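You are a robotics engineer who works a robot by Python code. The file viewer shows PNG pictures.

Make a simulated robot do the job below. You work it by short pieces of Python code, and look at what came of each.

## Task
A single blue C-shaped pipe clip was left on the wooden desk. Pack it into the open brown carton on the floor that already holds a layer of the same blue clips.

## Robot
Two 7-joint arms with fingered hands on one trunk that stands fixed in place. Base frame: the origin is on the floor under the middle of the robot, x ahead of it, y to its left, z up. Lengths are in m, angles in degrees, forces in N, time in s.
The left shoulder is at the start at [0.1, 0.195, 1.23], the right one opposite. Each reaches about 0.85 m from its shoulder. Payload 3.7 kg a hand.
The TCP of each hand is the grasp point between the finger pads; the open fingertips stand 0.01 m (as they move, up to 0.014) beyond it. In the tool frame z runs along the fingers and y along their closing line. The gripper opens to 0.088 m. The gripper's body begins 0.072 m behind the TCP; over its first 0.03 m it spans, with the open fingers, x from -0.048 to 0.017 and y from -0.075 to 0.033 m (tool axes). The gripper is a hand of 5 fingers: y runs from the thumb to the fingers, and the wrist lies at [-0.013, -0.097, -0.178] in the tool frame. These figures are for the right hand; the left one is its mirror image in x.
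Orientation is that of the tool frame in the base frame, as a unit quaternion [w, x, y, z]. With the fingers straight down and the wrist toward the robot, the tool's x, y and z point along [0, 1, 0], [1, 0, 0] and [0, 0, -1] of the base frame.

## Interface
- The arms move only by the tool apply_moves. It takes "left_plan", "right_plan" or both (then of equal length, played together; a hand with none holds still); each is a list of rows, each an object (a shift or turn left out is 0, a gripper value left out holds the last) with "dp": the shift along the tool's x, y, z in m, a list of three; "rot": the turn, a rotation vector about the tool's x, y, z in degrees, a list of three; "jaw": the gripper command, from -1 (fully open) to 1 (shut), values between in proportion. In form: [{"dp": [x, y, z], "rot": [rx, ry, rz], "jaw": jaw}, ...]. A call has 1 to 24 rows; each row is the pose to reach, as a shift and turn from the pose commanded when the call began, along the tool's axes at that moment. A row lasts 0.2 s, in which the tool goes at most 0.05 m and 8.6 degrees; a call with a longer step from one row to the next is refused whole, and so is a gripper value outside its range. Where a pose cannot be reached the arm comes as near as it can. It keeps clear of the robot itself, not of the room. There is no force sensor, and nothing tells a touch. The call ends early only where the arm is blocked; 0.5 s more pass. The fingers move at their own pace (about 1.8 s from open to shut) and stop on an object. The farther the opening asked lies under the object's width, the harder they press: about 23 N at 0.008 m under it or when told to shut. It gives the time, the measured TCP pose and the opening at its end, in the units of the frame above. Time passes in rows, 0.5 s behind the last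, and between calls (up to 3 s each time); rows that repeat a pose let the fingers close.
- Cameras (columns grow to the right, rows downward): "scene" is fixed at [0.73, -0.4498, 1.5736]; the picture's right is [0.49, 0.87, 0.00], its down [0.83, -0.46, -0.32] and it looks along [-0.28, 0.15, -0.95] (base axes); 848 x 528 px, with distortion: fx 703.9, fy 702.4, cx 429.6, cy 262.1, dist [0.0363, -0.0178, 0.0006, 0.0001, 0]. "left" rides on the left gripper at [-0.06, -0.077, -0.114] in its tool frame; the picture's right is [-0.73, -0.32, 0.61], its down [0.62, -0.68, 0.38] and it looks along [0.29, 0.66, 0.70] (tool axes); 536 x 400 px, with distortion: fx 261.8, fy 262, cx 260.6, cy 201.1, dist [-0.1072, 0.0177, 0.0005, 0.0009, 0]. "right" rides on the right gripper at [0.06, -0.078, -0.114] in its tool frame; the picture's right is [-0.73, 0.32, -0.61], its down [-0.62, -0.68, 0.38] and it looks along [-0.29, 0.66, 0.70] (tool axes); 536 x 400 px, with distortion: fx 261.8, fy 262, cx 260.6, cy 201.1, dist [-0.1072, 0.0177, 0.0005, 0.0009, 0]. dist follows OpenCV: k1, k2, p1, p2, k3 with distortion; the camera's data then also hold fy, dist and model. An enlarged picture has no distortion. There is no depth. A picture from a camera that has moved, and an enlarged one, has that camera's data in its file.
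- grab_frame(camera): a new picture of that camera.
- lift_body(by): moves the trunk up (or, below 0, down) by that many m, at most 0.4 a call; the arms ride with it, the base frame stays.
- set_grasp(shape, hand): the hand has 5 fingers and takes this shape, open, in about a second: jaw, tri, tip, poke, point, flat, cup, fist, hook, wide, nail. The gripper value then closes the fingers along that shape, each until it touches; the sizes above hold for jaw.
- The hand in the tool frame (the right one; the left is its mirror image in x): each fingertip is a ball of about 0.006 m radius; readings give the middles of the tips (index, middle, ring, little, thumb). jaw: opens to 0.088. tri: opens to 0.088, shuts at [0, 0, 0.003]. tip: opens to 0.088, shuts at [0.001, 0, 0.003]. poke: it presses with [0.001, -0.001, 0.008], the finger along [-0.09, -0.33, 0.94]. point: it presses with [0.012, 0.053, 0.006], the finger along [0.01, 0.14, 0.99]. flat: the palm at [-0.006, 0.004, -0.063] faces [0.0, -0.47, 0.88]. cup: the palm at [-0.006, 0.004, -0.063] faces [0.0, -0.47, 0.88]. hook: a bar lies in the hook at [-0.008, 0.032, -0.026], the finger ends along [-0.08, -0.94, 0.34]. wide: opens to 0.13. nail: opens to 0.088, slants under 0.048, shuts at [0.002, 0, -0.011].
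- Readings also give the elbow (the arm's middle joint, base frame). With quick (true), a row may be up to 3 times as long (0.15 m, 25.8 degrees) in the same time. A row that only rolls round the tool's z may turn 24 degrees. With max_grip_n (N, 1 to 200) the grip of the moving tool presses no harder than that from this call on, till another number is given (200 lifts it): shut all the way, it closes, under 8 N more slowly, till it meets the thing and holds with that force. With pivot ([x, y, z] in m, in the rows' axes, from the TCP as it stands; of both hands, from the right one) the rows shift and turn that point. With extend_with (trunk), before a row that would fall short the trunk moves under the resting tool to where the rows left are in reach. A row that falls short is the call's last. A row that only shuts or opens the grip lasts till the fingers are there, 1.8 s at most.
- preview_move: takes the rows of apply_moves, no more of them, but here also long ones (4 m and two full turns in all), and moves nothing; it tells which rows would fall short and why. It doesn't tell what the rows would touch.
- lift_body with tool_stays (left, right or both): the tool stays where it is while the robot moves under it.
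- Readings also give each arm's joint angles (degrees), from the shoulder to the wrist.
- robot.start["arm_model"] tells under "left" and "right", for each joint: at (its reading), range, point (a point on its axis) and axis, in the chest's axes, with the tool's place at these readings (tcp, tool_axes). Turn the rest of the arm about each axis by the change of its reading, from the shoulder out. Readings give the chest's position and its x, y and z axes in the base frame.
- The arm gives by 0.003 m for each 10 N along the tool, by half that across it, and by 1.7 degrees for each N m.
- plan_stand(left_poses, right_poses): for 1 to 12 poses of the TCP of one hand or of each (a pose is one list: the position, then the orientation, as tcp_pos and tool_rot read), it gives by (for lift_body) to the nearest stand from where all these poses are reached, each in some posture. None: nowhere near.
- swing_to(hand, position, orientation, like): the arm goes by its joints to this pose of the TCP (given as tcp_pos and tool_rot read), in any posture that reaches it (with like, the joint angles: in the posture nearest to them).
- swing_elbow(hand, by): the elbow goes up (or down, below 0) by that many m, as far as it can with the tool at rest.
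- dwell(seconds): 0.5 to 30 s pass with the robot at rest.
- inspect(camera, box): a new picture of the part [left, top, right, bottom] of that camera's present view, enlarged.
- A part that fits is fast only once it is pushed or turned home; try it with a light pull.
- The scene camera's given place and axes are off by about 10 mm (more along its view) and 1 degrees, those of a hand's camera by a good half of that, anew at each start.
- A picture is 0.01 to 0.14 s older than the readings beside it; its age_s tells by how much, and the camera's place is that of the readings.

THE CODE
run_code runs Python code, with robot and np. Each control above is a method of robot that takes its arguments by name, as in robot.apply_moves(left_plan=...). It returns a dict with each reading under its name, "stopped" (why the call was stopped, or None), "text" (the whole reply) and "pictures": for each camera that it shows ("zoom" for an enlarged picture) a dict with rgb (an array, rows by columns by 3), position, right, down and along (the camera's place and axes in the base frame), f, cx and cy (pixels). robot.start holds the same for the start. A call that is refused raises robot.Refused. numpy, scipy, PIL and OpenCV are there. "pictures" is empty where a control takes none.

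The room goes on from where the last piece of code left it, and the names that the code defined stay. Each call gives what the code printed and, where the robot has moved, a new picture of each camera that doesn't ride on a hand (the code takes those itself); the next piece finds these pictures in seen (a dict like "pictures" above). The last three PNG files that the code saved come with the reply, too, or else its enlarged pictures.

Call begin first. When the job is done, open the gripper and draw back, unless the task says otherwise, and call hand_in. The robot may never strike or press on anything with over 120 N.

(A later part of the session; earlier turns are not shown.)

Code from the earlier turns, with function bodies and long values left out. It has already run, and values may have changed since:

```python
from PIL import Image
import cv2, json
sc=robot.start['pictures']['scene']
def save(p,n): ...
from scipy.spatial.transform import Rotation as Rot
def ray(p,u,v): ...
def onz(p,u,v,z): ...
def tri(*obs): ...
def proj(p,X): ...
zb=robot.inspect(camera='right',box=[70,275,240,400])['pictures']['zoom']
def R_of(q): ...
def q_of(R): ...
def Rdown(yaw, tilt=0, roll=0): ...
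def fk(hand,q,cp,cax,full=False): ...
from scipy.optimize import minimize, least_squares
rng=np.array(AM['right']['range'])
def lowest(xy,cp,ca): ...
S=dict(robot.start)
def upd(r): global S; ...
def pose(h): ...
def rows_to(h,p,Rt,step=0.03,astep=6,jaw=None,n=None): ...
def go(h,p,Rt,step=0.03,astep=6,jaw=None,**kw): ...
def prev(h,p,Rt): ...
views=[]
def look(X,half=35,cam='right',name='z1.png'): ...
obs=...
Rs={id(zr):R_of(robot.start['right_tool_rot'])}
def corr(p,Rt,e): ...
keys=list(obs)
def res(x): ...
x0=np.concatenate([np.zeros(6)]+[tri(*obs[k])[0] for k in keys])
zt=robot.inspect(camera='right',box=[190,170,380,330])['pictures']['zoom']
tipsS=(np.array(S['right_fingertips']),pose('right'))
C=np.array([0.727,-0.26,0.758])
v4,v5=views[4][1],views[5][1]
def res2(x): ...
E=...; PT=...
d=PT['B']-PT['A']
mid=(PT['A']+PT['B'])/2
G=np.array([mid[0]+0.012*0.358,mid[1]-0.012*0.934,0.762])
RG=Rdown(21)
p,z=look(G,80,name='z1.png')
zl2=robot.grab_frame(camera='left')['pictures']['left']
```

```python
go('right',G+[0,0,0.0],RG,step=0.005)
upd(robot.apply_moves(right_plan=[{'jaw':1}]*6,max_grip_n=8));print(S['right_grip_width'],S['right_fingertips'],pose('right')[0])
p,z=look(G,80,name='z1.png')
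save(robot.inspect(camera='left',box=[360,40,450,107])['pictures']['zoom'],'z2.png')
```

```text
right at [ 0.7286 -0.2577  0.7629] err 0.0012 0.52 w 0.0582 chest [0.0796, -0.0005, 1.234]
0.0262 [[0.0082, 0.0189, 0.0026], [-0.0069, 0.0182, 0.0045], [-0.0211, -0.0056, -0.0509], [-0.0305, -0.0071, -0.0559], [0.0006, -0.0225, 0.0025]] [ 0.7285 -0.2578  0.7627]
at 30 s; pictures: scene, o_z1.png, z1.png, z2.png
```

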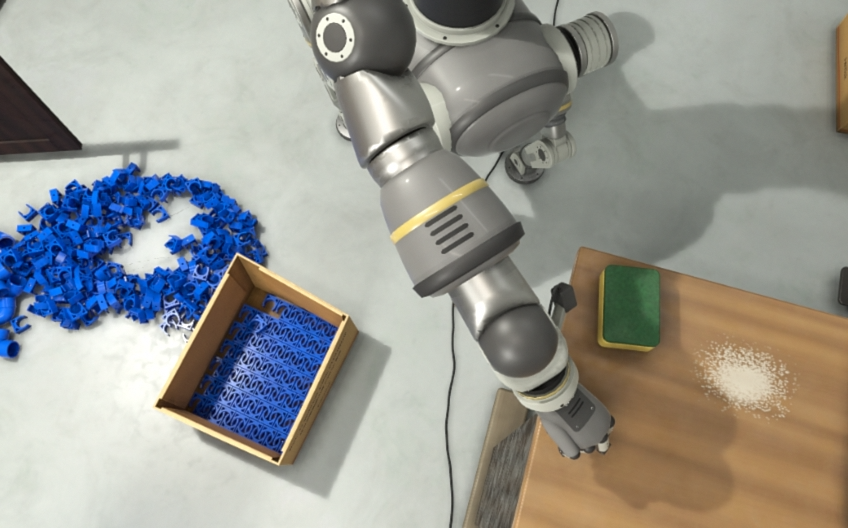

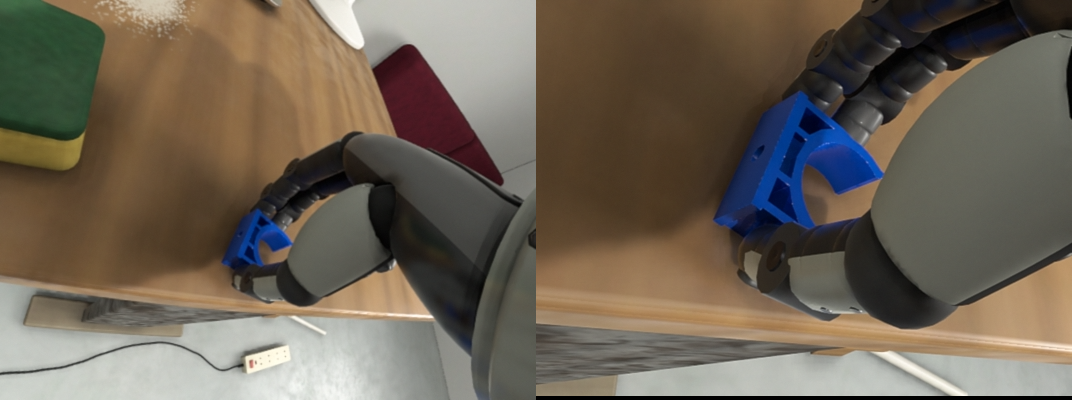

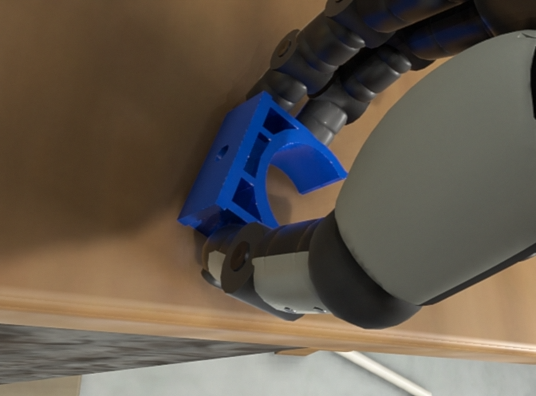

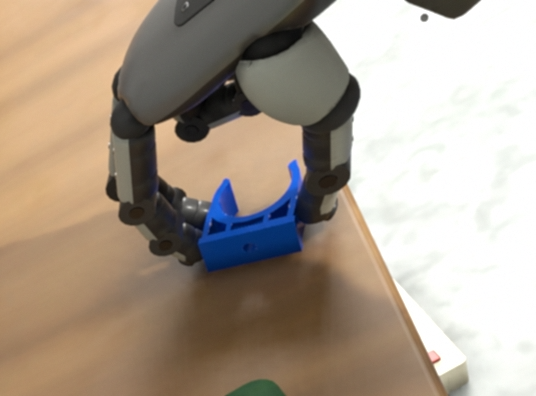

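```python
go('right',G+[0,0,0.04],RG,step=0.008)
upd(robot.dwell(seconds=1.0));print(S['right_grip_width'],S['right_fingertips'])
p,z=look(pose('right')[0],80,name='z1.png');hold0=z
pl=robot.grab_frame(camera='left')['pictures']['left'];u,v=proj(pl,pose('right')[0])[0]
save(robot.inspect(camera='left',box=[int(u-45),int(v-33),int(u+45),int(v+34)])['pictures']['zoom'],'z2.png')
```

```text
right at [ 0.7293 -0.2569  0.801 ] err 0.0019 0.12 w 0.0259 chest [0.0795, -0.0003, 1.2341]
0.0259 [[0.0082, 0.0189, 0.0026], [-0.0069, 0.0182, 0.0045], [-0.021, -0.0048, -0.0538], [-0.0314, -0.0049, -0.0588], [0.0006, -0.0225, 0.0025]]
at 33 s; pictures: scene, o_z1.png, z1.png, z2.png
```

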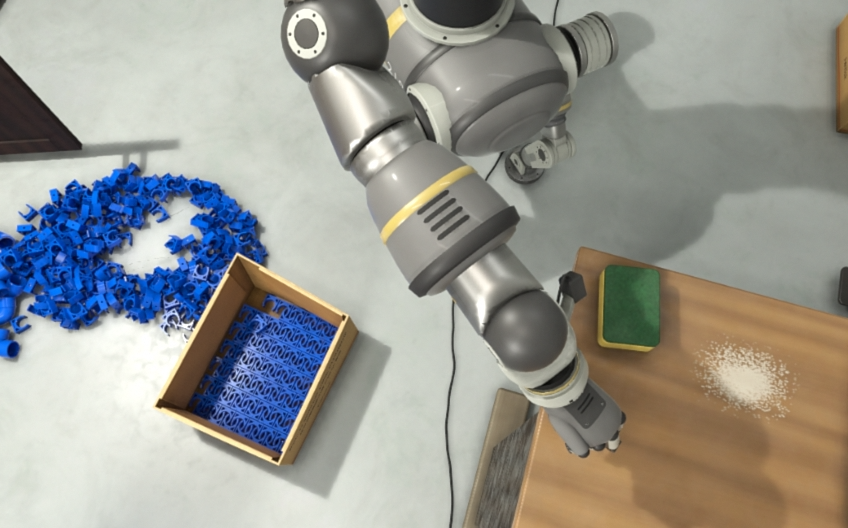

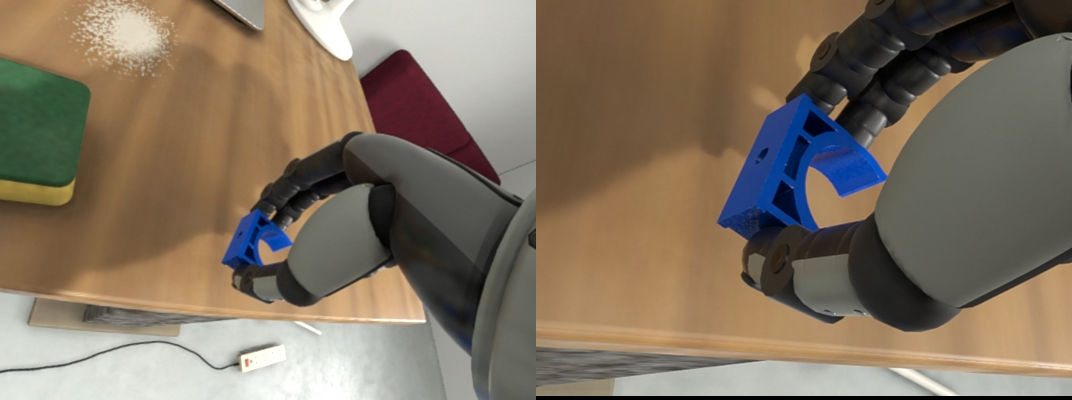

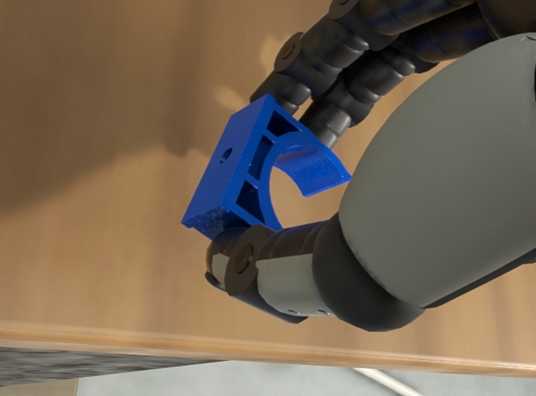

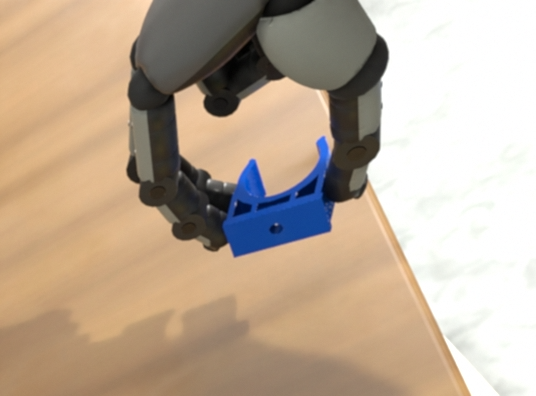

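```python
go('right',G+[0,0,0.11],RG,step=0.02)
go('right',[0.42,-0.54,0.85],Rdown(-45),step=0.02,astep=4)
go('left',[0.50,0.24,1.10],Rdown(0))
print(S['text'])
p,z=look(pose('right')[0],80,name='z1.png')
```

```text
right at [ 0.7285 -0.2592  0.8739] err 0.0021 0.12 w 0.0259 chest [0.0794, -0.0004, 1.2341]
right at [ 0.4236 -0.5415  0.8515] err 0.0042 0.46 w 0.0259 chest [0.0798, -0.0004, 1.2338]
left at [0.499  0.2398 1.0978] err 0.0024 0.5 w 0.0876 chest [0.0798, -0.0005, 1.2338]
time: 40.4
left_tcp_pos: [0.499, 0.2398, 1.0978]
left_tool_rot: [0.001, 0.708, 0.706, -0.004]
left_grip_width: 0.0876
left_shape: jaw
left_fingertips: [[-0.0054, 0.0489, 0.0019], [0.009, 0.0494, 0.0029], [0.0224, 0.0496, -0.0002], [0.0361, 0.0478, -0.0162], [0.0006, -0.0506, 0.0013]]
left_joint angles: [70.0, 67.7, -46.7, 133.0, 61.0, -89.0, 56.4]
left_elbow: [0.237, 0.4943, 1.1787]
right_tcp_pos: [0.4237, -0.5415, 0.8513]
right_tool_rot: [0.003, 0.922, 0.386, -0.001]
right_grip_width: 0.0264
right_shape: tri
right_fingertips: [[0.0082, 0.0189, 0.0026], [-0.0069, 0.0182, 0.0045], [-0.0205, -0.0039, -0.0551], [-0.0314, -0.0049, -0.0588], [0.0013, -0.022, 0.0025]]
right_joint angles: [-3.7, 96.6, -31.0, 107.5, 27.3, -42.3, 105.0]
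right_elbow: [0.1298, -0.528, 1.2482]
left joints allow a turn about the tool's z of: [220.0, -110.0]
trunk travel left (down, up): [-0.249, 0.166]
chest position: [0.0798, -0.0005, 1.2338]
chest axes: [[0.9858, 0.0, -0.1682], [0.0, 1.0, 0.0001], [0.1682, -0.0001, 0.9858]]
at 40 s; pictures: scene, o_z1.png, z1.png
```

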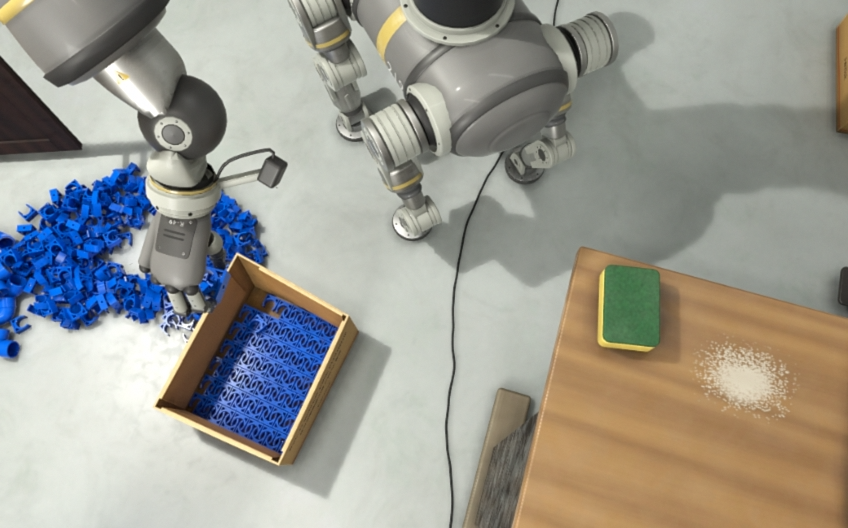

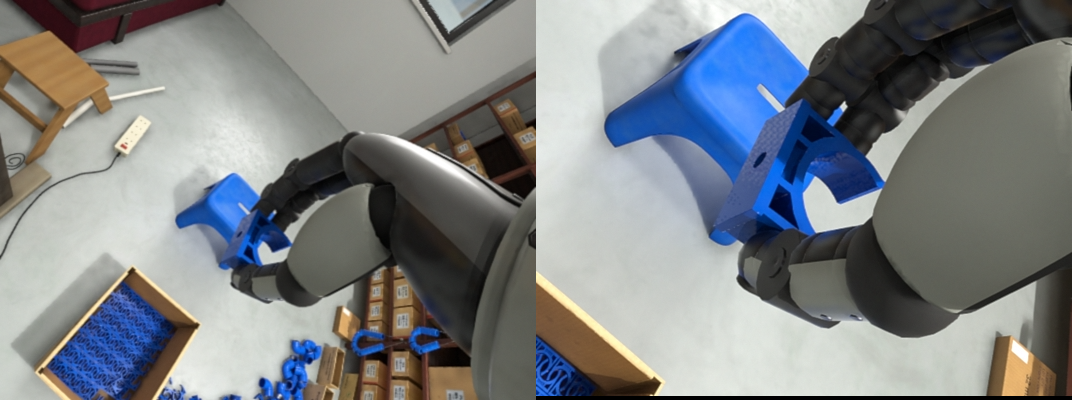

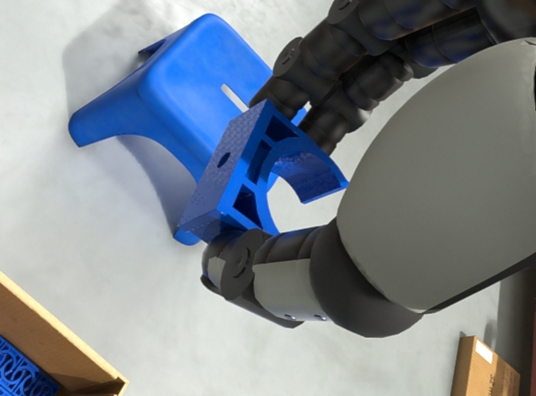

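```python
go('right',[0.38,-0.55,0.72],Rdown(-60),step=0.02,astep=4)
r=upd(robot.lift_body(by=-0.13));print(r['text'])
```

```text
right at [ 0.3785 -0.5487  0.7211] err 0.0023 0.23 w 0.0264 chest [0.0796, -0.0003, 1.2339]
time: 44.4
left_tcp_pos: [0.5184, 0.2404, 0.8937]
left_tool_rot: [-0.076, 0.705, 0.701, -0.075]
left_grip_width: 0.0876
left_shape: jaw
left_fingertips: [[-0.0054, 0.0489, 0.0019], [0.009, 0.0494, 0.0029], [0.0224, 0.0496, -0.0002], [0.0361, 0.0478, -0.0162], [0.0006, -0.0506, 0.0013]]
left_joint angles: [68.6, 70.9, -30.8, 143.6, 63.6, -94.0, 59.4]
left_elbow: [0.3023, 0.5044, 1.0049]
right_tcp_pos: [0.3782, -0.5482, 0.5898]
right_tool_rot: [-0.001, 0.966, 0.257, 0.002]
right_grip_width: 0.0264
right_shape: tri
right_fingertips: [[0.0068, 0.0197, 0.0033], [-0.0069, 0.0182, 0.0045], [-0.0205, -0.0039, -0.0551], [-0.0314, -0.0049, -0.0588], [-0.0003, -0.0214, 0.0024]]
right_joint angles: [-20.3, 52.1, 15.1, 105.1, 6.3, -49.0, 92.0]
right_elbow: [0.0703, -0.4637, 0.9465]
trunk travel left (down, up): [-0.119, 0.296]
chest position: [0.195, 0.0008, 1.1014]
chest axes: [[0.8368, 0.0, -0.5475], [0.0, 1.0, 0.0001], [0.5475, -0.0001, 0.8368]]
the left hand was carried 0.021 m aside
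at 44 s; pictures: scene
```

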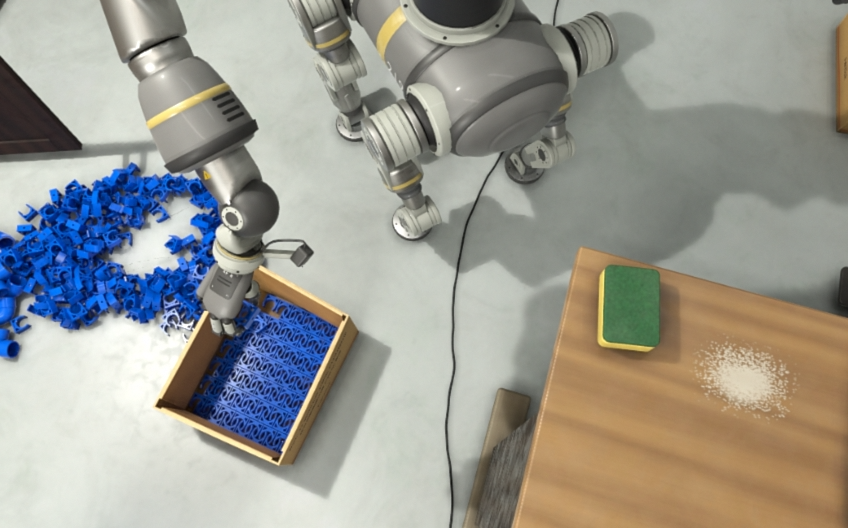

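```python
a=sc['rgb'];b=seen['scene']['rgb']
for y in (270,330,400,500):
    f=lambda im:int(np.argmax((im[y,480:620,0].astype(int)-im[y,480:620,2])>45))+480
    print(y,f(a),f(b))
pl=robot.grab_frame(camera='left')['pictures']['left'];save(pl,'z2.png')
Image.fromarray(cv2.resize(np.hstack([a[230:528,480:700],b[230:528,480:700]]),None,fx=2,fy=2)).save('z1.png')
p,z=look(pose('right')[0],80,name='z3.png');import os;os.remove('z3.png')
```

```text
270 573 572
330 559 559
400 542 542
500 518 518
at 44 s; pictures: z2.png, z1.png, o_z3.png
```

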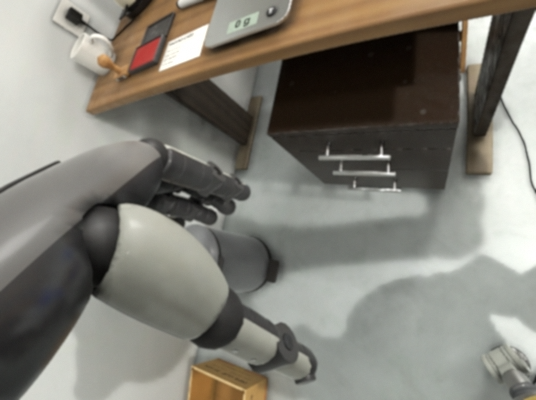

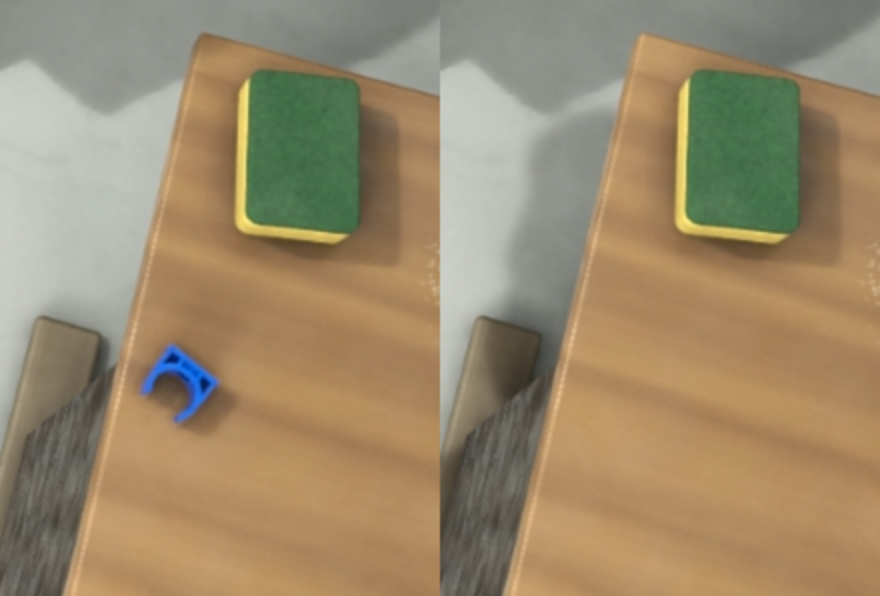

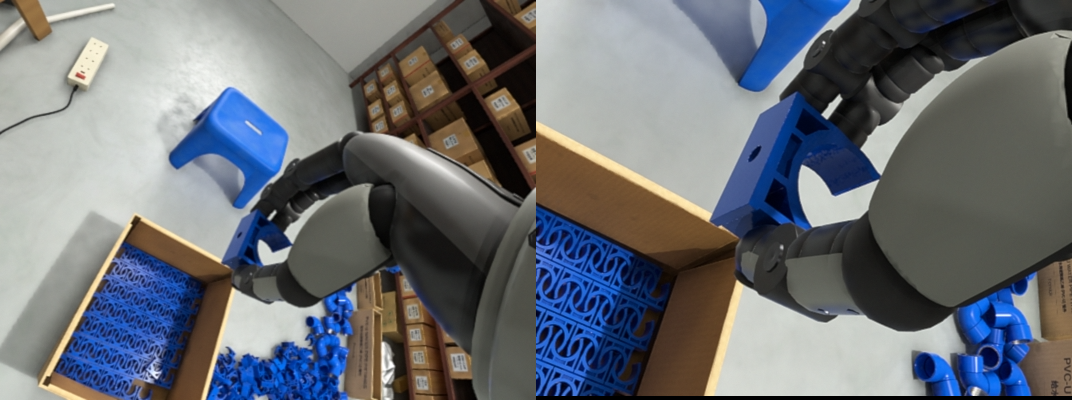

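```python
print('can',onz(pl,268,262,0),'crate',onz(pl,230,370,0.15))
cv_=[(p,pose('right'))]
go('left',[0.53,0.28,0.76],Rdown(0))
r=upd(robot.lift_body(by=-0.119));print(r['text'])
cp=np.array(S['chest position']);ca=np.array(S['chest axes'])
print(fk('right',S['right_joint angles'],cp,ca,True))
for xy in [(0.32,-0.48),(0.31,-0.52),(0.25,-0.56),(0.32,-0.62)]: print(xy,lowest(np.array(xy),cp,ca))
p,z=look(pose('right')[0],80,name='z3.png');os.remove('z3.png');cv_.append((p,pose('right')))
```

```text
can [0.8215 0.6545 0.    ] crate [0.5128 0.9451 0.15  ]
left at [0.5298 0.2794 0.757 ] err 0.0031 0.5 w 0.0875 chest [0.1946, 0.0009, 1.1015]
time: 47.2
left_tcp_pos: [0.5211, 0.2793, 0.6638]
left_tool_rot: [-0.023, 0.706, 0.707, -0.025]
left_grip_width: 0.0875
left_shape: jaw
left_fingertips: [[-0.0054, 0.0489, 0.0019], [0.009, 0.0494, 0.0029], [0.0224, 0.0496, -0.0002], [0.0361, 0.0478, -0.0162], [0.0006, -0.0506, 0.0013]]
left_joint angles: [44.8, 87.6, -40.9, 143.6, 16.8, -56.7, 78.9]
left_elbow: [0.2836, 0.5284, 0.9768]
right_tcp_pos: [0.3799, -0.5479, 0.5128]
right_tool_rot: [-0.002, 0.967, 0.256, 0.002]
right_grip_width: 0.0264
right_shape: tri
right_fingertips: [[0.0068, 0.0197, 0.0033], [-0.0069, 0.0182, 0.0045], [-0.0205, -0.0039, -0.0551], [-0.0314, -0.0049, -0.0588], [-0.0003, -0.0214, 0.0024]]
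right_joint angles: [-16.7, 49.1, 19.6, 107.6, 2.3, -44.4, 95.3]
right_elbow: [0.0854, -0.4518, 0.891]
right hand out of reach, approached as far as the arm can: row 1 (row 1: the arm would meet the robot's body; short by 0.041 m and 0.0 degrees)
trunk travel left (down, up): [-0.041, 0.374]
chest position: [0.2487, 0.0003, 1.0272]
chest axes: [[0.6847, 0.0, -0.7288], [0.0, 1.0, -0.0001], [0.7288, 0.0, 0.6847]]
the left hand was carried 0.011 m aside
(array([ 0.3794, -0.5476,  0.514 ]), array([[ 0.8687,  0.4954,  0.0029],
       [ 0.4953, -0.8687,  0.0048],
       [ 0.0048, -0.0026, -1.    ]]), array([[ 0.2624, -0.1247,  1.0126],
       [ 0.2624, -0.1947,  1.0126],
       [ 0.2039, -0.2702,  0.9835],
       [ 0.0869, -0.4528,  0.8935],
       [ 0.154 , -0.4745,  0.8188],
       [ 0.32  , -0.4705,  0.692 ],
       [ 0.3365, -0.4991,  0.648 ]]))
(0.32, -0.48) (np.float64(0.21864573605021342), array([ 45.8276,  21.6579, -21.2371,  10.7177,   6.1834,   3.5893,
       -26.8261]), array([[-0.6621,  0.7035, -0.2583],
       [ 0.6616,  0.3868, -0.6424],
       [-0.3521, -0.5963, -0.7215]]))
(0.31, -0.52) (np.float64(0.2335048631143496), array([ 44.8073,  21.671 ,  11.6243,  10.7224,  -8.8108,   3.5988,
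       -17.6762]), array([[-0.2603,  0.8804, -0.3966],
       [ 0.8585,  0.023 , -0.5122],
       [-0.4419, -0.4738, -0.7618]]))
(0.25, -0.56) (np.float64(0.2500551757163758), array([ 40.1387,  25.9314,  -2.5601,  10.722 ,  -8.1642,   3.5935,
       -18.0681]), array([[-0.5215,  0.7577, -0.3923],
       [ 0.7444,  0.1793, -0.6432],
       [-0.4171, -0.6275, -0.6575]]))
(0.32, -0.62) (np.float64(0.28398941175980175), array([ 45.4181,  29.4215,  10.0016,  10.7357,  -1.5484,   3.5701,
       -22.1132]), array([[-0.2376,  0.8898, -0.3898],
       [ 0.7965, -0.0512, -0.6024],
       [-0.556 , -0.4536, -0.6966]]))
at 47 s; pictures: scene, o_z3.png
```

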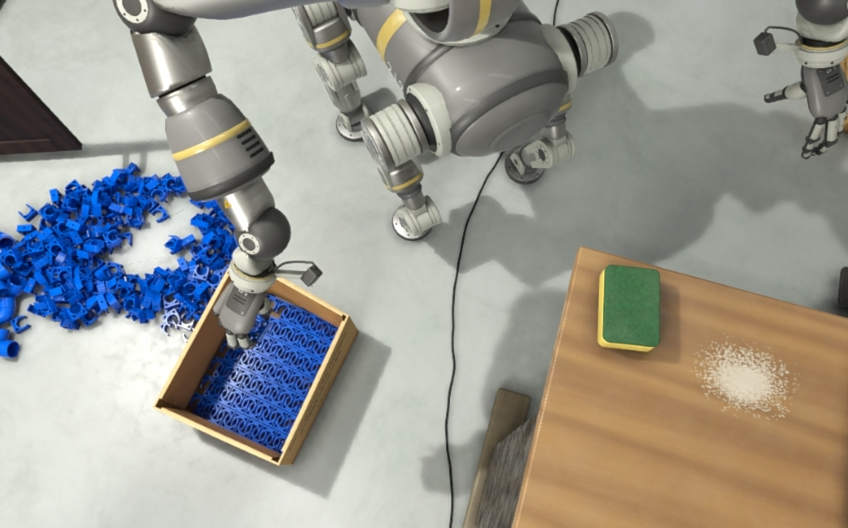

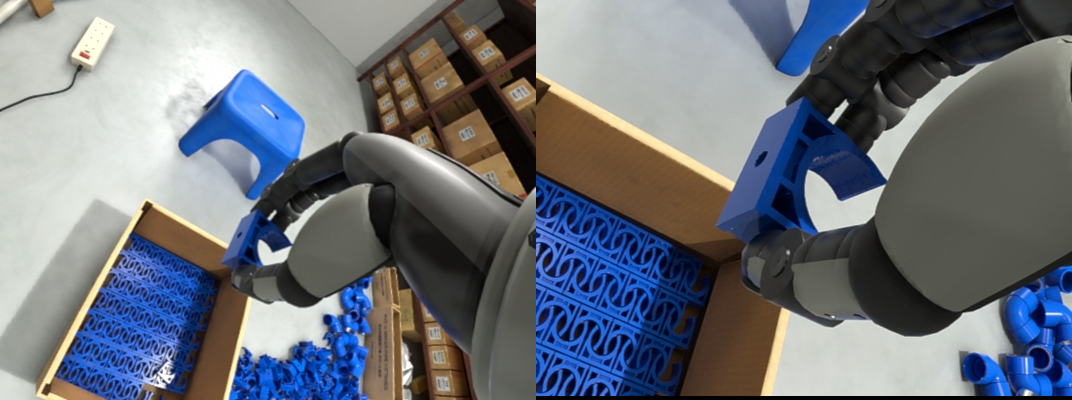

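```python
prev('right',[0.36,-0.55,0.38],Rdown(-70))
prev('left',[0.56,0.32,0.56],Rdown(0))
go('right',[0.36,-0.55,0.38],Rdown(-70),step=0.02,astep=4)
go('left',[0.56,0.32,0.56],Rdown(0))
r=upd(robot.lift_body(by=-0.041));print(r['text'])
cp=np.array(S['chest position']);ca=np.array(S['chest axes'])
for xy in [(0.33,-0.47),(0.32,-0.49),(0.31,-0.52),(0.22,-0.54),(0.32,-0.62)]: print(xy,lowest(np.array(xy),cp,ca)[0])
p=robot.grab_frame(camera='right')['pictures']['right'];cv_.append((p,pose('right')))
Image.fromarray(cv2.resize(p['rgb'],None,fx=2,fy=2,interpolation=cv2.INTER_CUBIC)).save('z1.png')
Image.fromarray(cv2.resize(cv_[0][0]['rgb'],None,fx=2,fy=2,interpolation=cv2.INTER_CUBIC)).save('z2.png')
```

```text
every row is in reach
right fingertips at the last pose, as now bent (base frame): [[0.371, -0.567, 0.376], [0.357, -0.571, 0.375], [0.337, -0.555, 0.434], [0.327, -0.557, 0.438], [0.35, -0.531, 0.377]]
every row is in reach
left fingertips at the last pose, as now bent (base frame): [[0.608, 0.315, 0.555], [0.609, 0.329, 0.554], [0.609, 0.343, 0.557], [0.607, 0.356, 0.573], [0.509, 0.32, 0.557]]
right at [ 0.3563 -0.5517  0.3791] err 0.0042 0.22 w 0.0264 chest [0.2512, 0.0006, 1.0235]
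left at [0.5601 0.3195 0.5612] err 0.0013 0.26 w 0.0875 chest [0.2494, -0.0006, 1.0241]
time: 52.0
left_tcp_pos: [0.5598, 0.3202, 0.5541]
left_tool_rot: [0.0, 0.707, 0.707, -0.001]
left_grip_width: 0.0875
left_shape: jaw
left_fingertips: [[-0.0054, 0.0489, 0.0019], [0.009, 0.0494, 0.0029], [0.0224, 0.0496, -0.0002], [0.0361, 0.0478, -0.0162], [0.0006, -0.0506, 0.0013]]
left_joint angles: [39.4, 75.3, -39.4, 122.4, 5.7, -42.6, 74.6]
left_elbow: [0.2721, 0.5133, 0.8997]
right_tcp_pos: [0.3563, -0.5524, 0.3718]
right_tool_rot: [0.001, 0.985, 0.175, -0.001]
right_grip_width: 0.0264
right_shape: tri
right_fingertips: [[0.0068, 0.0197, 0.0033], [-0.0069, 0.0182, 0.0045], [-0.0205, -0.0039, -0.0551], [-0.0314, -0.0049, -0.0588], [-0.0003, -0.0214, 0.0024]]
right_joint angles: [8.2, 36.3, 5.1, 80.1, -10.9, -37.1, 99.6]
right_elbow: [0.1205, -0.3956, 0.7795]
right hand out of reach, approached as far as the arm can: row 1 (row 1: the arm would meet the robot's body; short by 0.033 m and 0.0 degrees)
trunk travel left (down, up): [-0.034, 0.382]
chest position: [0.254, -0.0006, 1.0176]
chest axes: [[0.6649, 0.0, -0.7469], [0.0, 1.0, 0.0], [0.7469, 0.0, 0.6649]]
(0.33, -0.47) 0.20519184423105774
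(0.32, -0.49) 0.21162629389002108
(0.31, -0.52) 0.2228367296734446
(0.22, -0.54) 0.23172747543218875
(0.32, -0.62) 0.27307497104786704
at 52 s; pictures: scene, z1.png, z2.png
```

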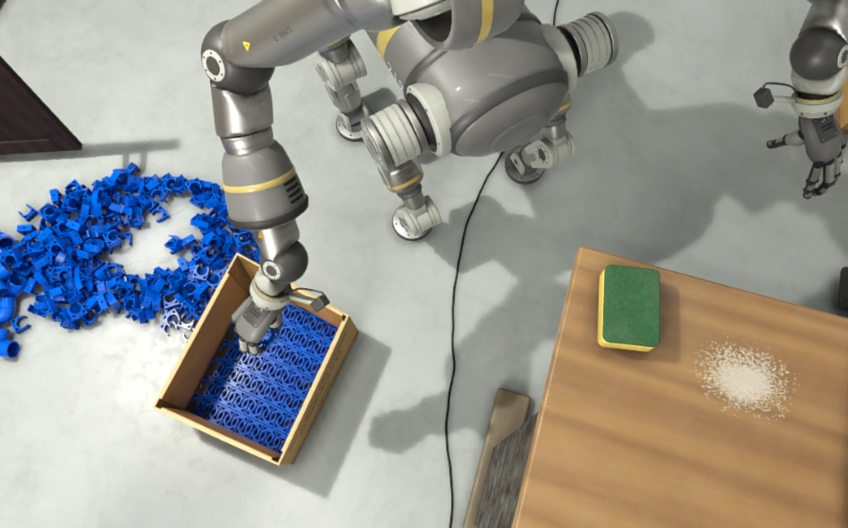

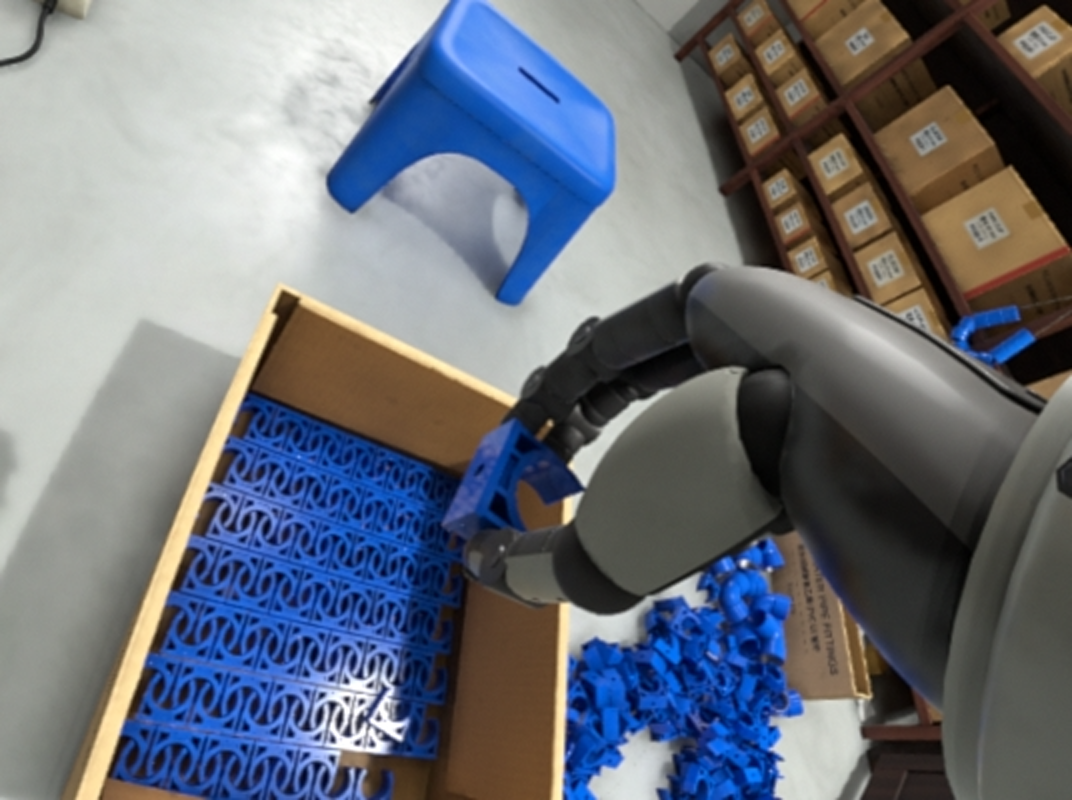

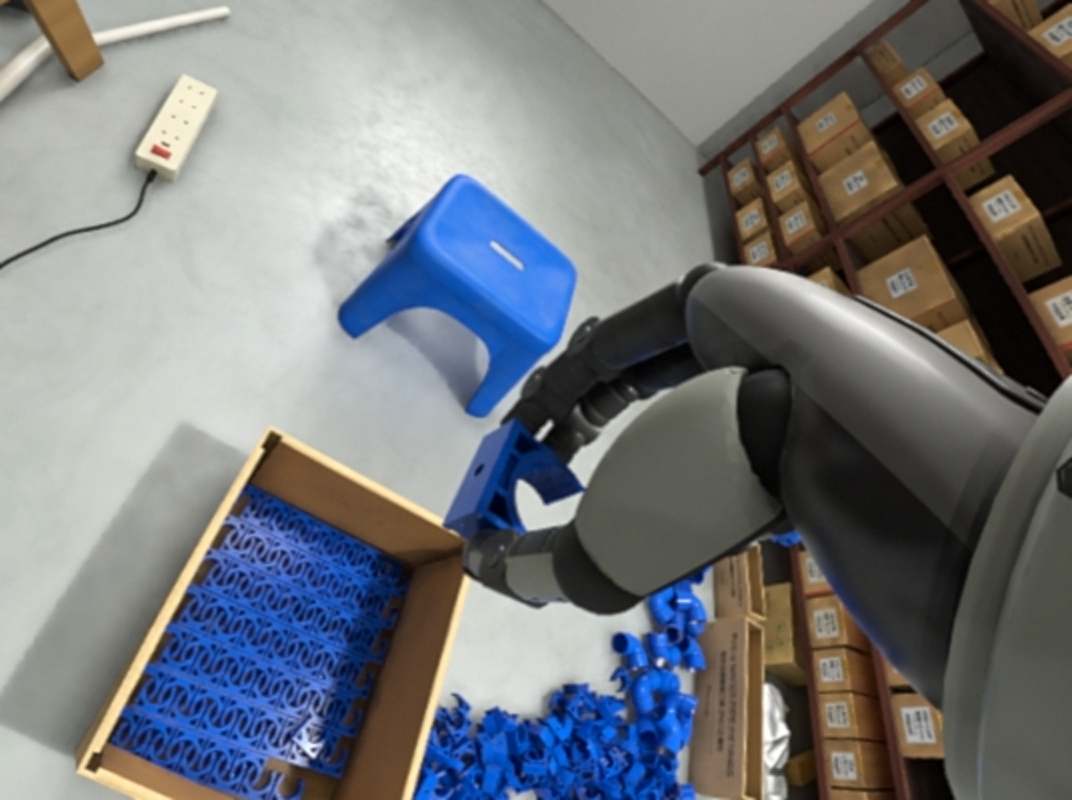

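```python
r=upd(robot.swing_elbow(hand='right',by=0.05));print(r['right_elbow'],r['right_joint angles'],r['right_tcp_pos'],r['right_grip_width'])
r=upd(robot.lift_body(by=-0.034));print(r['text'])
```

```text
[0.1712, -0.4611, 0.8212] [12.0, 54.3, -21.3, 79.8, -12.6, -41.3, 130.4] [0.3559, -0.5516, 0.3717] 0.0264
time: 54.0
left_tcp_pos: [0.5603, 0.3197, 0.5514]
left_tool_rot: [0.0, 0.707, 0.707, -0.002]
left_grip_width: 0.0875
left_shape: jaw
left_fingertips: [[-0.0054, 0.0489, 0.0019], [0.009, 0.0494, 0.0029], [0.0224, 0.0496, -0.0002], [0.0361, 0.0478, -0.0162], [0.0006, -0.0506, 0.0013]]
left_joint angles: [39.4, 74.7, -39.6, 121.8, 5.5, -42.4, 74.3]
left_elbow: [0.2734, 0.5124, 0.8946]
right_tcp_pos: [0.3569, -0.5508, 0.3703]
right_tool_rot: [0.001, 0.985, 0.175, -0.001]
right_grip_width: 0.0258
right_shape: tri
right_fingertips: [[0.0078, 0.0192, 0.0038], [-0.0069, 0.0182, 0.0045], [-0.0205, -0.0039, -0.0551], [-0.0314, -0.0049, -0.0588], [-0.0003, -0.0214, 0.0024]]
right_joint angles: [12.2, 54.0, -21.3, 79.4, -12.7, -41.0, 130.2]
right_elbow: [0.1703, -0.4594, 0.8223]
right hand out of reach, approached as far as the arm can: row 1 (row 1: the arm would meet the robot's body; short by 0.032 m and 0.0 degrees)
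trunk travel left (down, up): [-0.032, 0.383]
chest position: [0.2547, 0.0003, 1.018]
chest axes: [[0.6663, 0.0, -0.7457], [0.0, 1.0, 0.0], [0.7457, 0.0, 0.6663]]
at 54 s; pictures: scene
```

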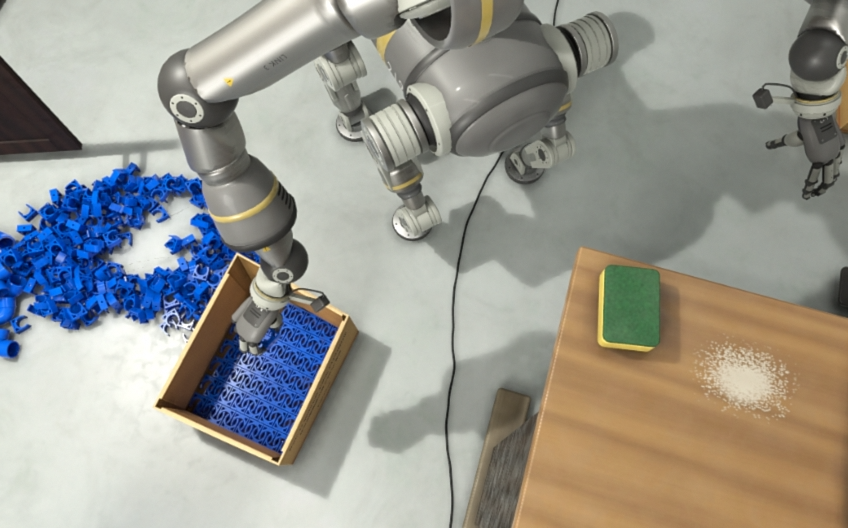

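```python
c0=corr(cv_[0][0],cv_[0][1][1],E);c2=corr(cv_[2][0],cv_[2][1][1],E);cb=corr(zb,R_of(robot.start['right_tool_rot']),E)
FL=tri((c0,271/2,428/2),(c2,281/2,284/2),(cb,421,47));print(FL)
NL=tri((c0,81/2,770/2),(cb,137,97));print(NL)
print('NL at',onz(c0,81/2,770/2,FL[0][2]),onz(cb,137,97,FL[0][2]),'FR',onz(cb,444,290,FL[0][2]),onz(c0,471/2,545/2,FL[0][2]))
print('gap corner',tri((c0,268/2,757/2),(c2,338/2,752/2),(cb,153,263)))
print('loose',tri((c0,305/2,738/2),(c2,385/2,715/2),(cb,187,288)))
# tilt the hand so the camera looks more steeply down
go('right',[0.33,-0.53,0.32],Rdown(-75,tilt=-10),step=0.015,astep=3)
p=robot.grab_frame(camera='right')['pictures']['right'];cv_.append((p,pose('right')))
Image.fromarray(cv2.resize(p['rgb'],None,fx=2,fy=2,interpolation=cv2.INTER_CUBIC)).save('z1.png')
print(S['text'])
```

```text
(array([ 0.5266, -0.6476,  0.1727]), [0.0022, 0.0018, 0.0037])
(array([ 0.3291, -0.4005,  0.1489]), [0.0014, 0.0014])
NL at [ 0.3324 -0.4014  0.1727] [ 0.3254 -0.4     0.1727] FR [ 0.3035 -0.8141  0.1727] [ 0.3171 -0.7972  0.1727]
gap corner (array([ 0.2145, -0.5391, -0.0041]), [0.0028, 0.001, 0.002])
loose (array([ 0.208 , -0.5846,  0.0026]), [0.0058, 0.0012, 0.0046])
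right at [ 0.3294 -0.531   0.3181] err 0.0022 0.33 w 0.0257 chest [0.256, -0.0005, 1.0136]
time: 55.5
left_tcp_pos: [0.5603, 0.3198, 0.5514]
left_tool_rot: [0.0, 0.706, 0.708, -0.002]
left_grip_width: 0.0875
left_shape: jaw
left_fingertips: [[-0.0054, 0.0489, 0.0019], [0.009, 0.0494, 0.0029], [0.0224, 0.0496, -0.0002], [0.0361, 0.0478, -0.0162], [0.0006, -0.0506, 0.0013]]
left_joint angles: [39.4, 75.4, -39.1, 122.6, 5.5, -42.7, 74.9]
left_elbow: [0.2758, 0.5117, 0.8976]
right_tcp_pos: [0.3294, -0.531, 0.3181]
right_tool_rot: [-0.084, 0.988, 0.13, -0.013]
right_grip_width: 0.0257
right_shape: tri
right_fingertips: [[0.0078, 0.0192, 0.0038], [-0.0069, 0.0182, 0.0045], [-0.0205, -0.0039, -0.0551], [-0.0314, -0.0049, -0.0588], [-0.0003, -0.0214, 0.0024]]
right_joint angles: [18.8, 50.5, -26.9, 68.9, -1.0, -31.5, 125.0]
right_elbow: [0.1798, -0.4444, 0.7939]
right joints allow a turn about the tool's z of: [100.0, -80.0]
trunk travel left (down, up): [-0.032, 0.383]
chest position: [0.256, -0.0005, 1.0136]
chest axes: [[0.6588, 0.0, -0.7523], [0.0, 1.0, 0.0], [0.7523, 0.0, 0.6588]]
at 55 s; pictures: scene, z1.png
```

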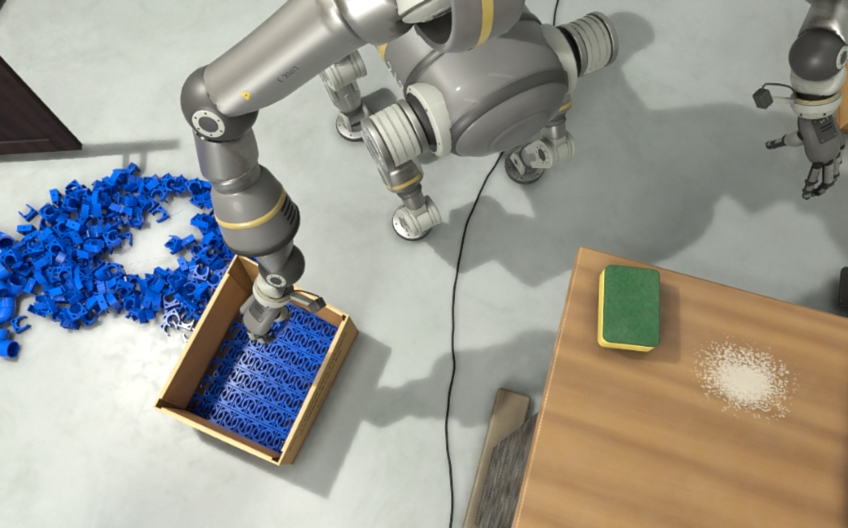

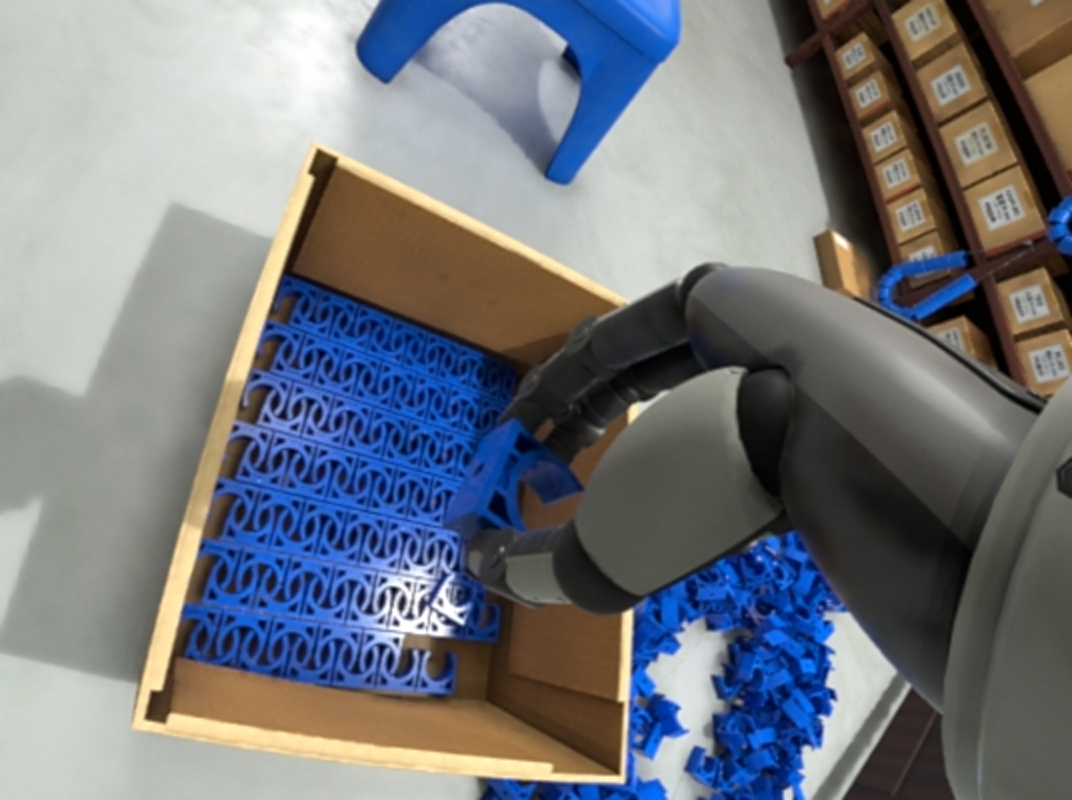

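```python
c3=corr(cv_[3][0],cv_[3][1][1],E)
FL=tri((c0,271/2,428/2),(c2,281/2,284/2),(cb,421,47),(c3,315/2,143/2));print(FL)
NL=tri((c0,81/2,770/2),(cb,137,97),(c3,134/2,727/2));print(NL)
zrim=(FL[0][2]+NL[0][2])/2
NR=onz(c3,625/2,781/2,zrim);NLp=onz(c3,134/2,727/2,zrim);FLp=onz(c3,315/2,143/2,zrim);print(NLp,NR,FLp)
print('gap corner',tri((c0,268/2,757/2),(c2,338/2,752/2),(cb,153,263),(c3,404/2,633/2)))
u1=(NR-NLp)[:2];u1/=np.linalg.norm(u1);u2=(FLp-NLp)[:2];u2/=np.linalg.norm(u2);print(u1,u2,u1@u2)
cp=np.array(S['chest position']);ca=np.array(S['chest axes'])
for a,b in [(0.05,0.05),(0.06,0.06),(0.07,0.07),(0.09,0.06),(0.1,0.1)]:
    xy=NLp[:2]+a*u1+b*u2;print(a,b,xy,lowest(xy,cp,ca)[0])
xy=NLp[:2]+0.075*u1+0.065*u2
for yaw in (-60,-80,-100):
  for tilt in (0,5,-5):
    t=robot.preview_move(right_plan=rows_to('right',[xy[0],xy[1],0.15],Rdown(yaw,tilt),n=1))['text'];print(yaw,tilt,t.split('\n')[0][:130])
```

```text
(array([ 0.5258, -0.6467,  0.1751]), [0.0022, 0.0015, 0.0039, 0.0004])
(array([ 0.3291, -0.4   ,  0.1534]), [0.0013, 0.0019, 0.001])
[ 0.3308 -0.4011  0.1642] [ 0.0921 -0.5485  0.1642] [ 0.5326 -0.6546  0.1642]
gap corner (array([ 0.2149, -0.5395, -0.0008]), [0.0037, 0.0007, 0.0015, 0.0029])
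[-0.8509 -0.5253] [ 0.6227 -0.7824] -0.11888029143322125
0.05 0.05 [ 0.3194 -0.4665] 0.1990300069720693
0.06 0.06 [ 0.3171 -0.4796] 0.20344171312693182
0.07 0.07 [ 0.3148 -0.4927] 0.2081009945820288
0.09 0.06 [ 0.2916 -0.4953] 0.20811419823368194
0.1 0.1 [ 0.308  -0.5319] 0.22361057184053468
-60 0 right hand would fall short: row 1 (row 1: joint 7 at its end (1 is at the shoulder); short by 0.074 m and 7.0 degrees; no clear p
-60 5 right hand would fall short: row 1 (row 1: joint 7 at its end (1 is at the shoulder); short by 0.076 m and 9.0 degrees; no clear p
-60 -5 right hand would fall short: row 1 (row 1: the arm is stretched; short by 0.074 m and 7.0 degrees; no clear posture reaches the la
-80 0 right hand would fall short: row 1 (row 1: the arm is stretched; short by 0.07 m and 5.0 degrees; no clear posture reaches the las
-80 5 right hand would fall short: row 1 (row 1: the arm is stretched; short by 0.07 m and 6.0 degrees; no clear posture reaches the las
-80 -5 right hand would fall short: row 1 (row 1: the arm is stretched; short by 0.067 m and 3.0 degrees; no clear posture reaches the la
-100 0 right hand would fall short: row 1 (row 1: the arm is stretched; short by 0.067 m and 10.0 degrees; no clear posture reaches the l
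-100 5 right hand would fall short: row 1 (row 1: the arm is stretched; short by 0.069 m and 11.0 degrees; no clear posture reaches the l
-100 -5 right hand would fall short: row 1 (row 1: the arm is stretched; short by 0.066 m and 9.0 degrees; no clear posture reaches the la
at 55 s; pictures: scene
```

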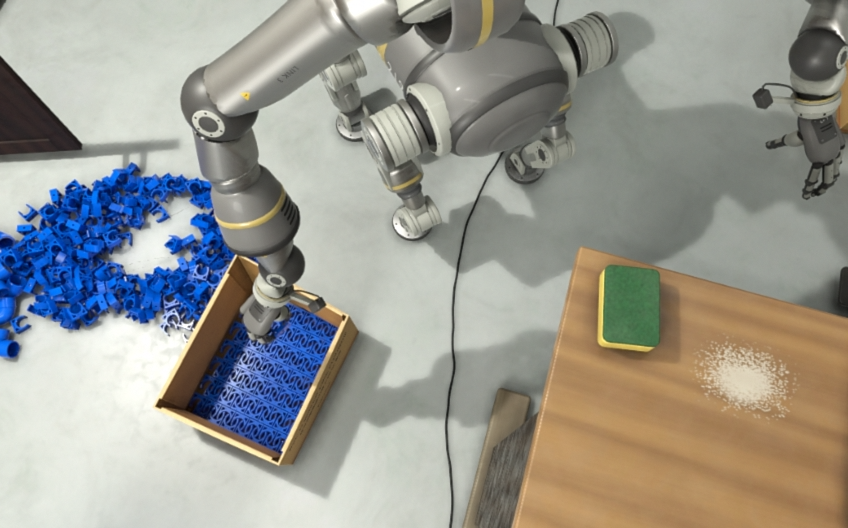

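```python
p,zh=look(pose('right')[0],60,name='z1.png');os.remove('o_z1.png')
Hp=pose('right')
Image.fromarray(cv2.resize(zh['rgb'],None,fx=2,fy=2,interpolation=cv2.INTER_CUBIC)).save('z1.png')
```

```text
at 55 s; pictures: z1.png
```

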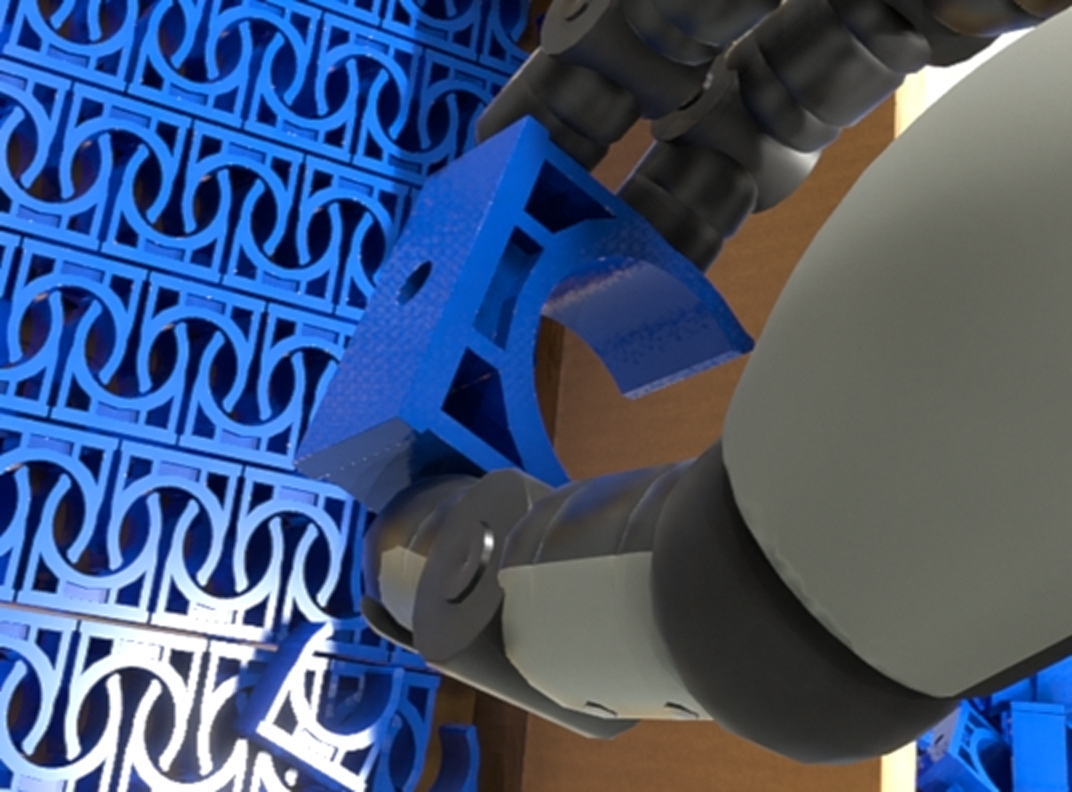

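```python
ch=corr(zh,Hp[1],E)
M={k:PT[k]-G for k in PT};M['Bb']=M['B']+[0,0,-0.016];M['tBb']=M['tB']+[0,0,-0.016]
M={k:RG.inv().apply(v) for k,v in M.items()}
ob={'B':(528,115),'A':(398,417),'Ab':(293,465),'Bb':(430,177),'tB':(753,347),'tBb':(634,399)}
def rr(x):
    return np.concatenate([proj(ch,Hp[0]+Hp[1].apply(Rot.from_rotvec(x[3:]).apply(M[k])+x[:3]))[0]-np.array(uv)/2 for k,uv in ob.items()])
s=least_squares(rr,np.zeros(6),x_scale=0.01);print(s.x[:3],np.degrees(s.x[3:]),s.fun)
Rc=Rot.from_rotvec(s.x[3:]);nc=Rc.apply([0,0,1]);print('normal in tool',nc)
xy=np.array([0.312,-0.495])
q_now=np.array(S['right_joint angles'])
for maxt in (2,8,15):
    cons=[{'type':'eq','fun':lambda q:fk('right',q*50,cp,ca)[0][:2]-xy},{'type':'ineq','fun':lambda q:-(fk('right',q*50,cp,ca)[1]@nc)[2]-np.cos(np.radians(maxt))}]
    b=(rng+[8,-8])/50;b[3,0]=16/50
    r=minimize(lambda q:fk('right',q*50,cp,ca)[0][2]+2e-4*np.sum((q-q_now/50)**2),q_now/50,constraints=cons,bounds=b,method='SLSQP',options={'maxiter':300,'ftol':1e-9})
    P,Rm=fk('right',r.x*50,cp,ca);print(maxt,P,r.x*50,Rm[:,2],np.degrees(np.arctan2(Rm[1,1],Rm[0,1])))
    if maxt==2: Pbest,Rbest=P,Rot.from_matrix(Rm)
```

```text
[ 0.0011 -0.0016 -0.0025] [ 2.2188  1.4182 -0.5895] [ 0.7413  0.7585  0.9048 -0.8156 -1.2634  0.1058 -1.715   0.5455 -0.767
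  1.5392  2.1188 -2.1141]
normal in tool [ 0.0245 -0.0388  0.9989]
2 [ 0.312  -0.495   0.2122] [ 45.3983  23.4256 -39.7168  16.     -30.4552 -25.6311 156.7599] [-0.0274 -0.0045 -0.9996] -87.08994331752022
8 [ 0.312  -0.495   0.2097] [ 45.0721  24.5824 -33.6473  16.     -23.3932 -18.6619 144.1075] [-0.0403  0.0985 -0.9944] -87.14796131913818
15 [ 0.312  -0.495   0.2096] [ 44.6886  24.584  -27.9269  16.     -14.707  -16.8711 141.4402] [ 0.0518  0.1425 -0.9885] -97.22511940849161
at 55 s; pictures: none, as the robot has not moved
```

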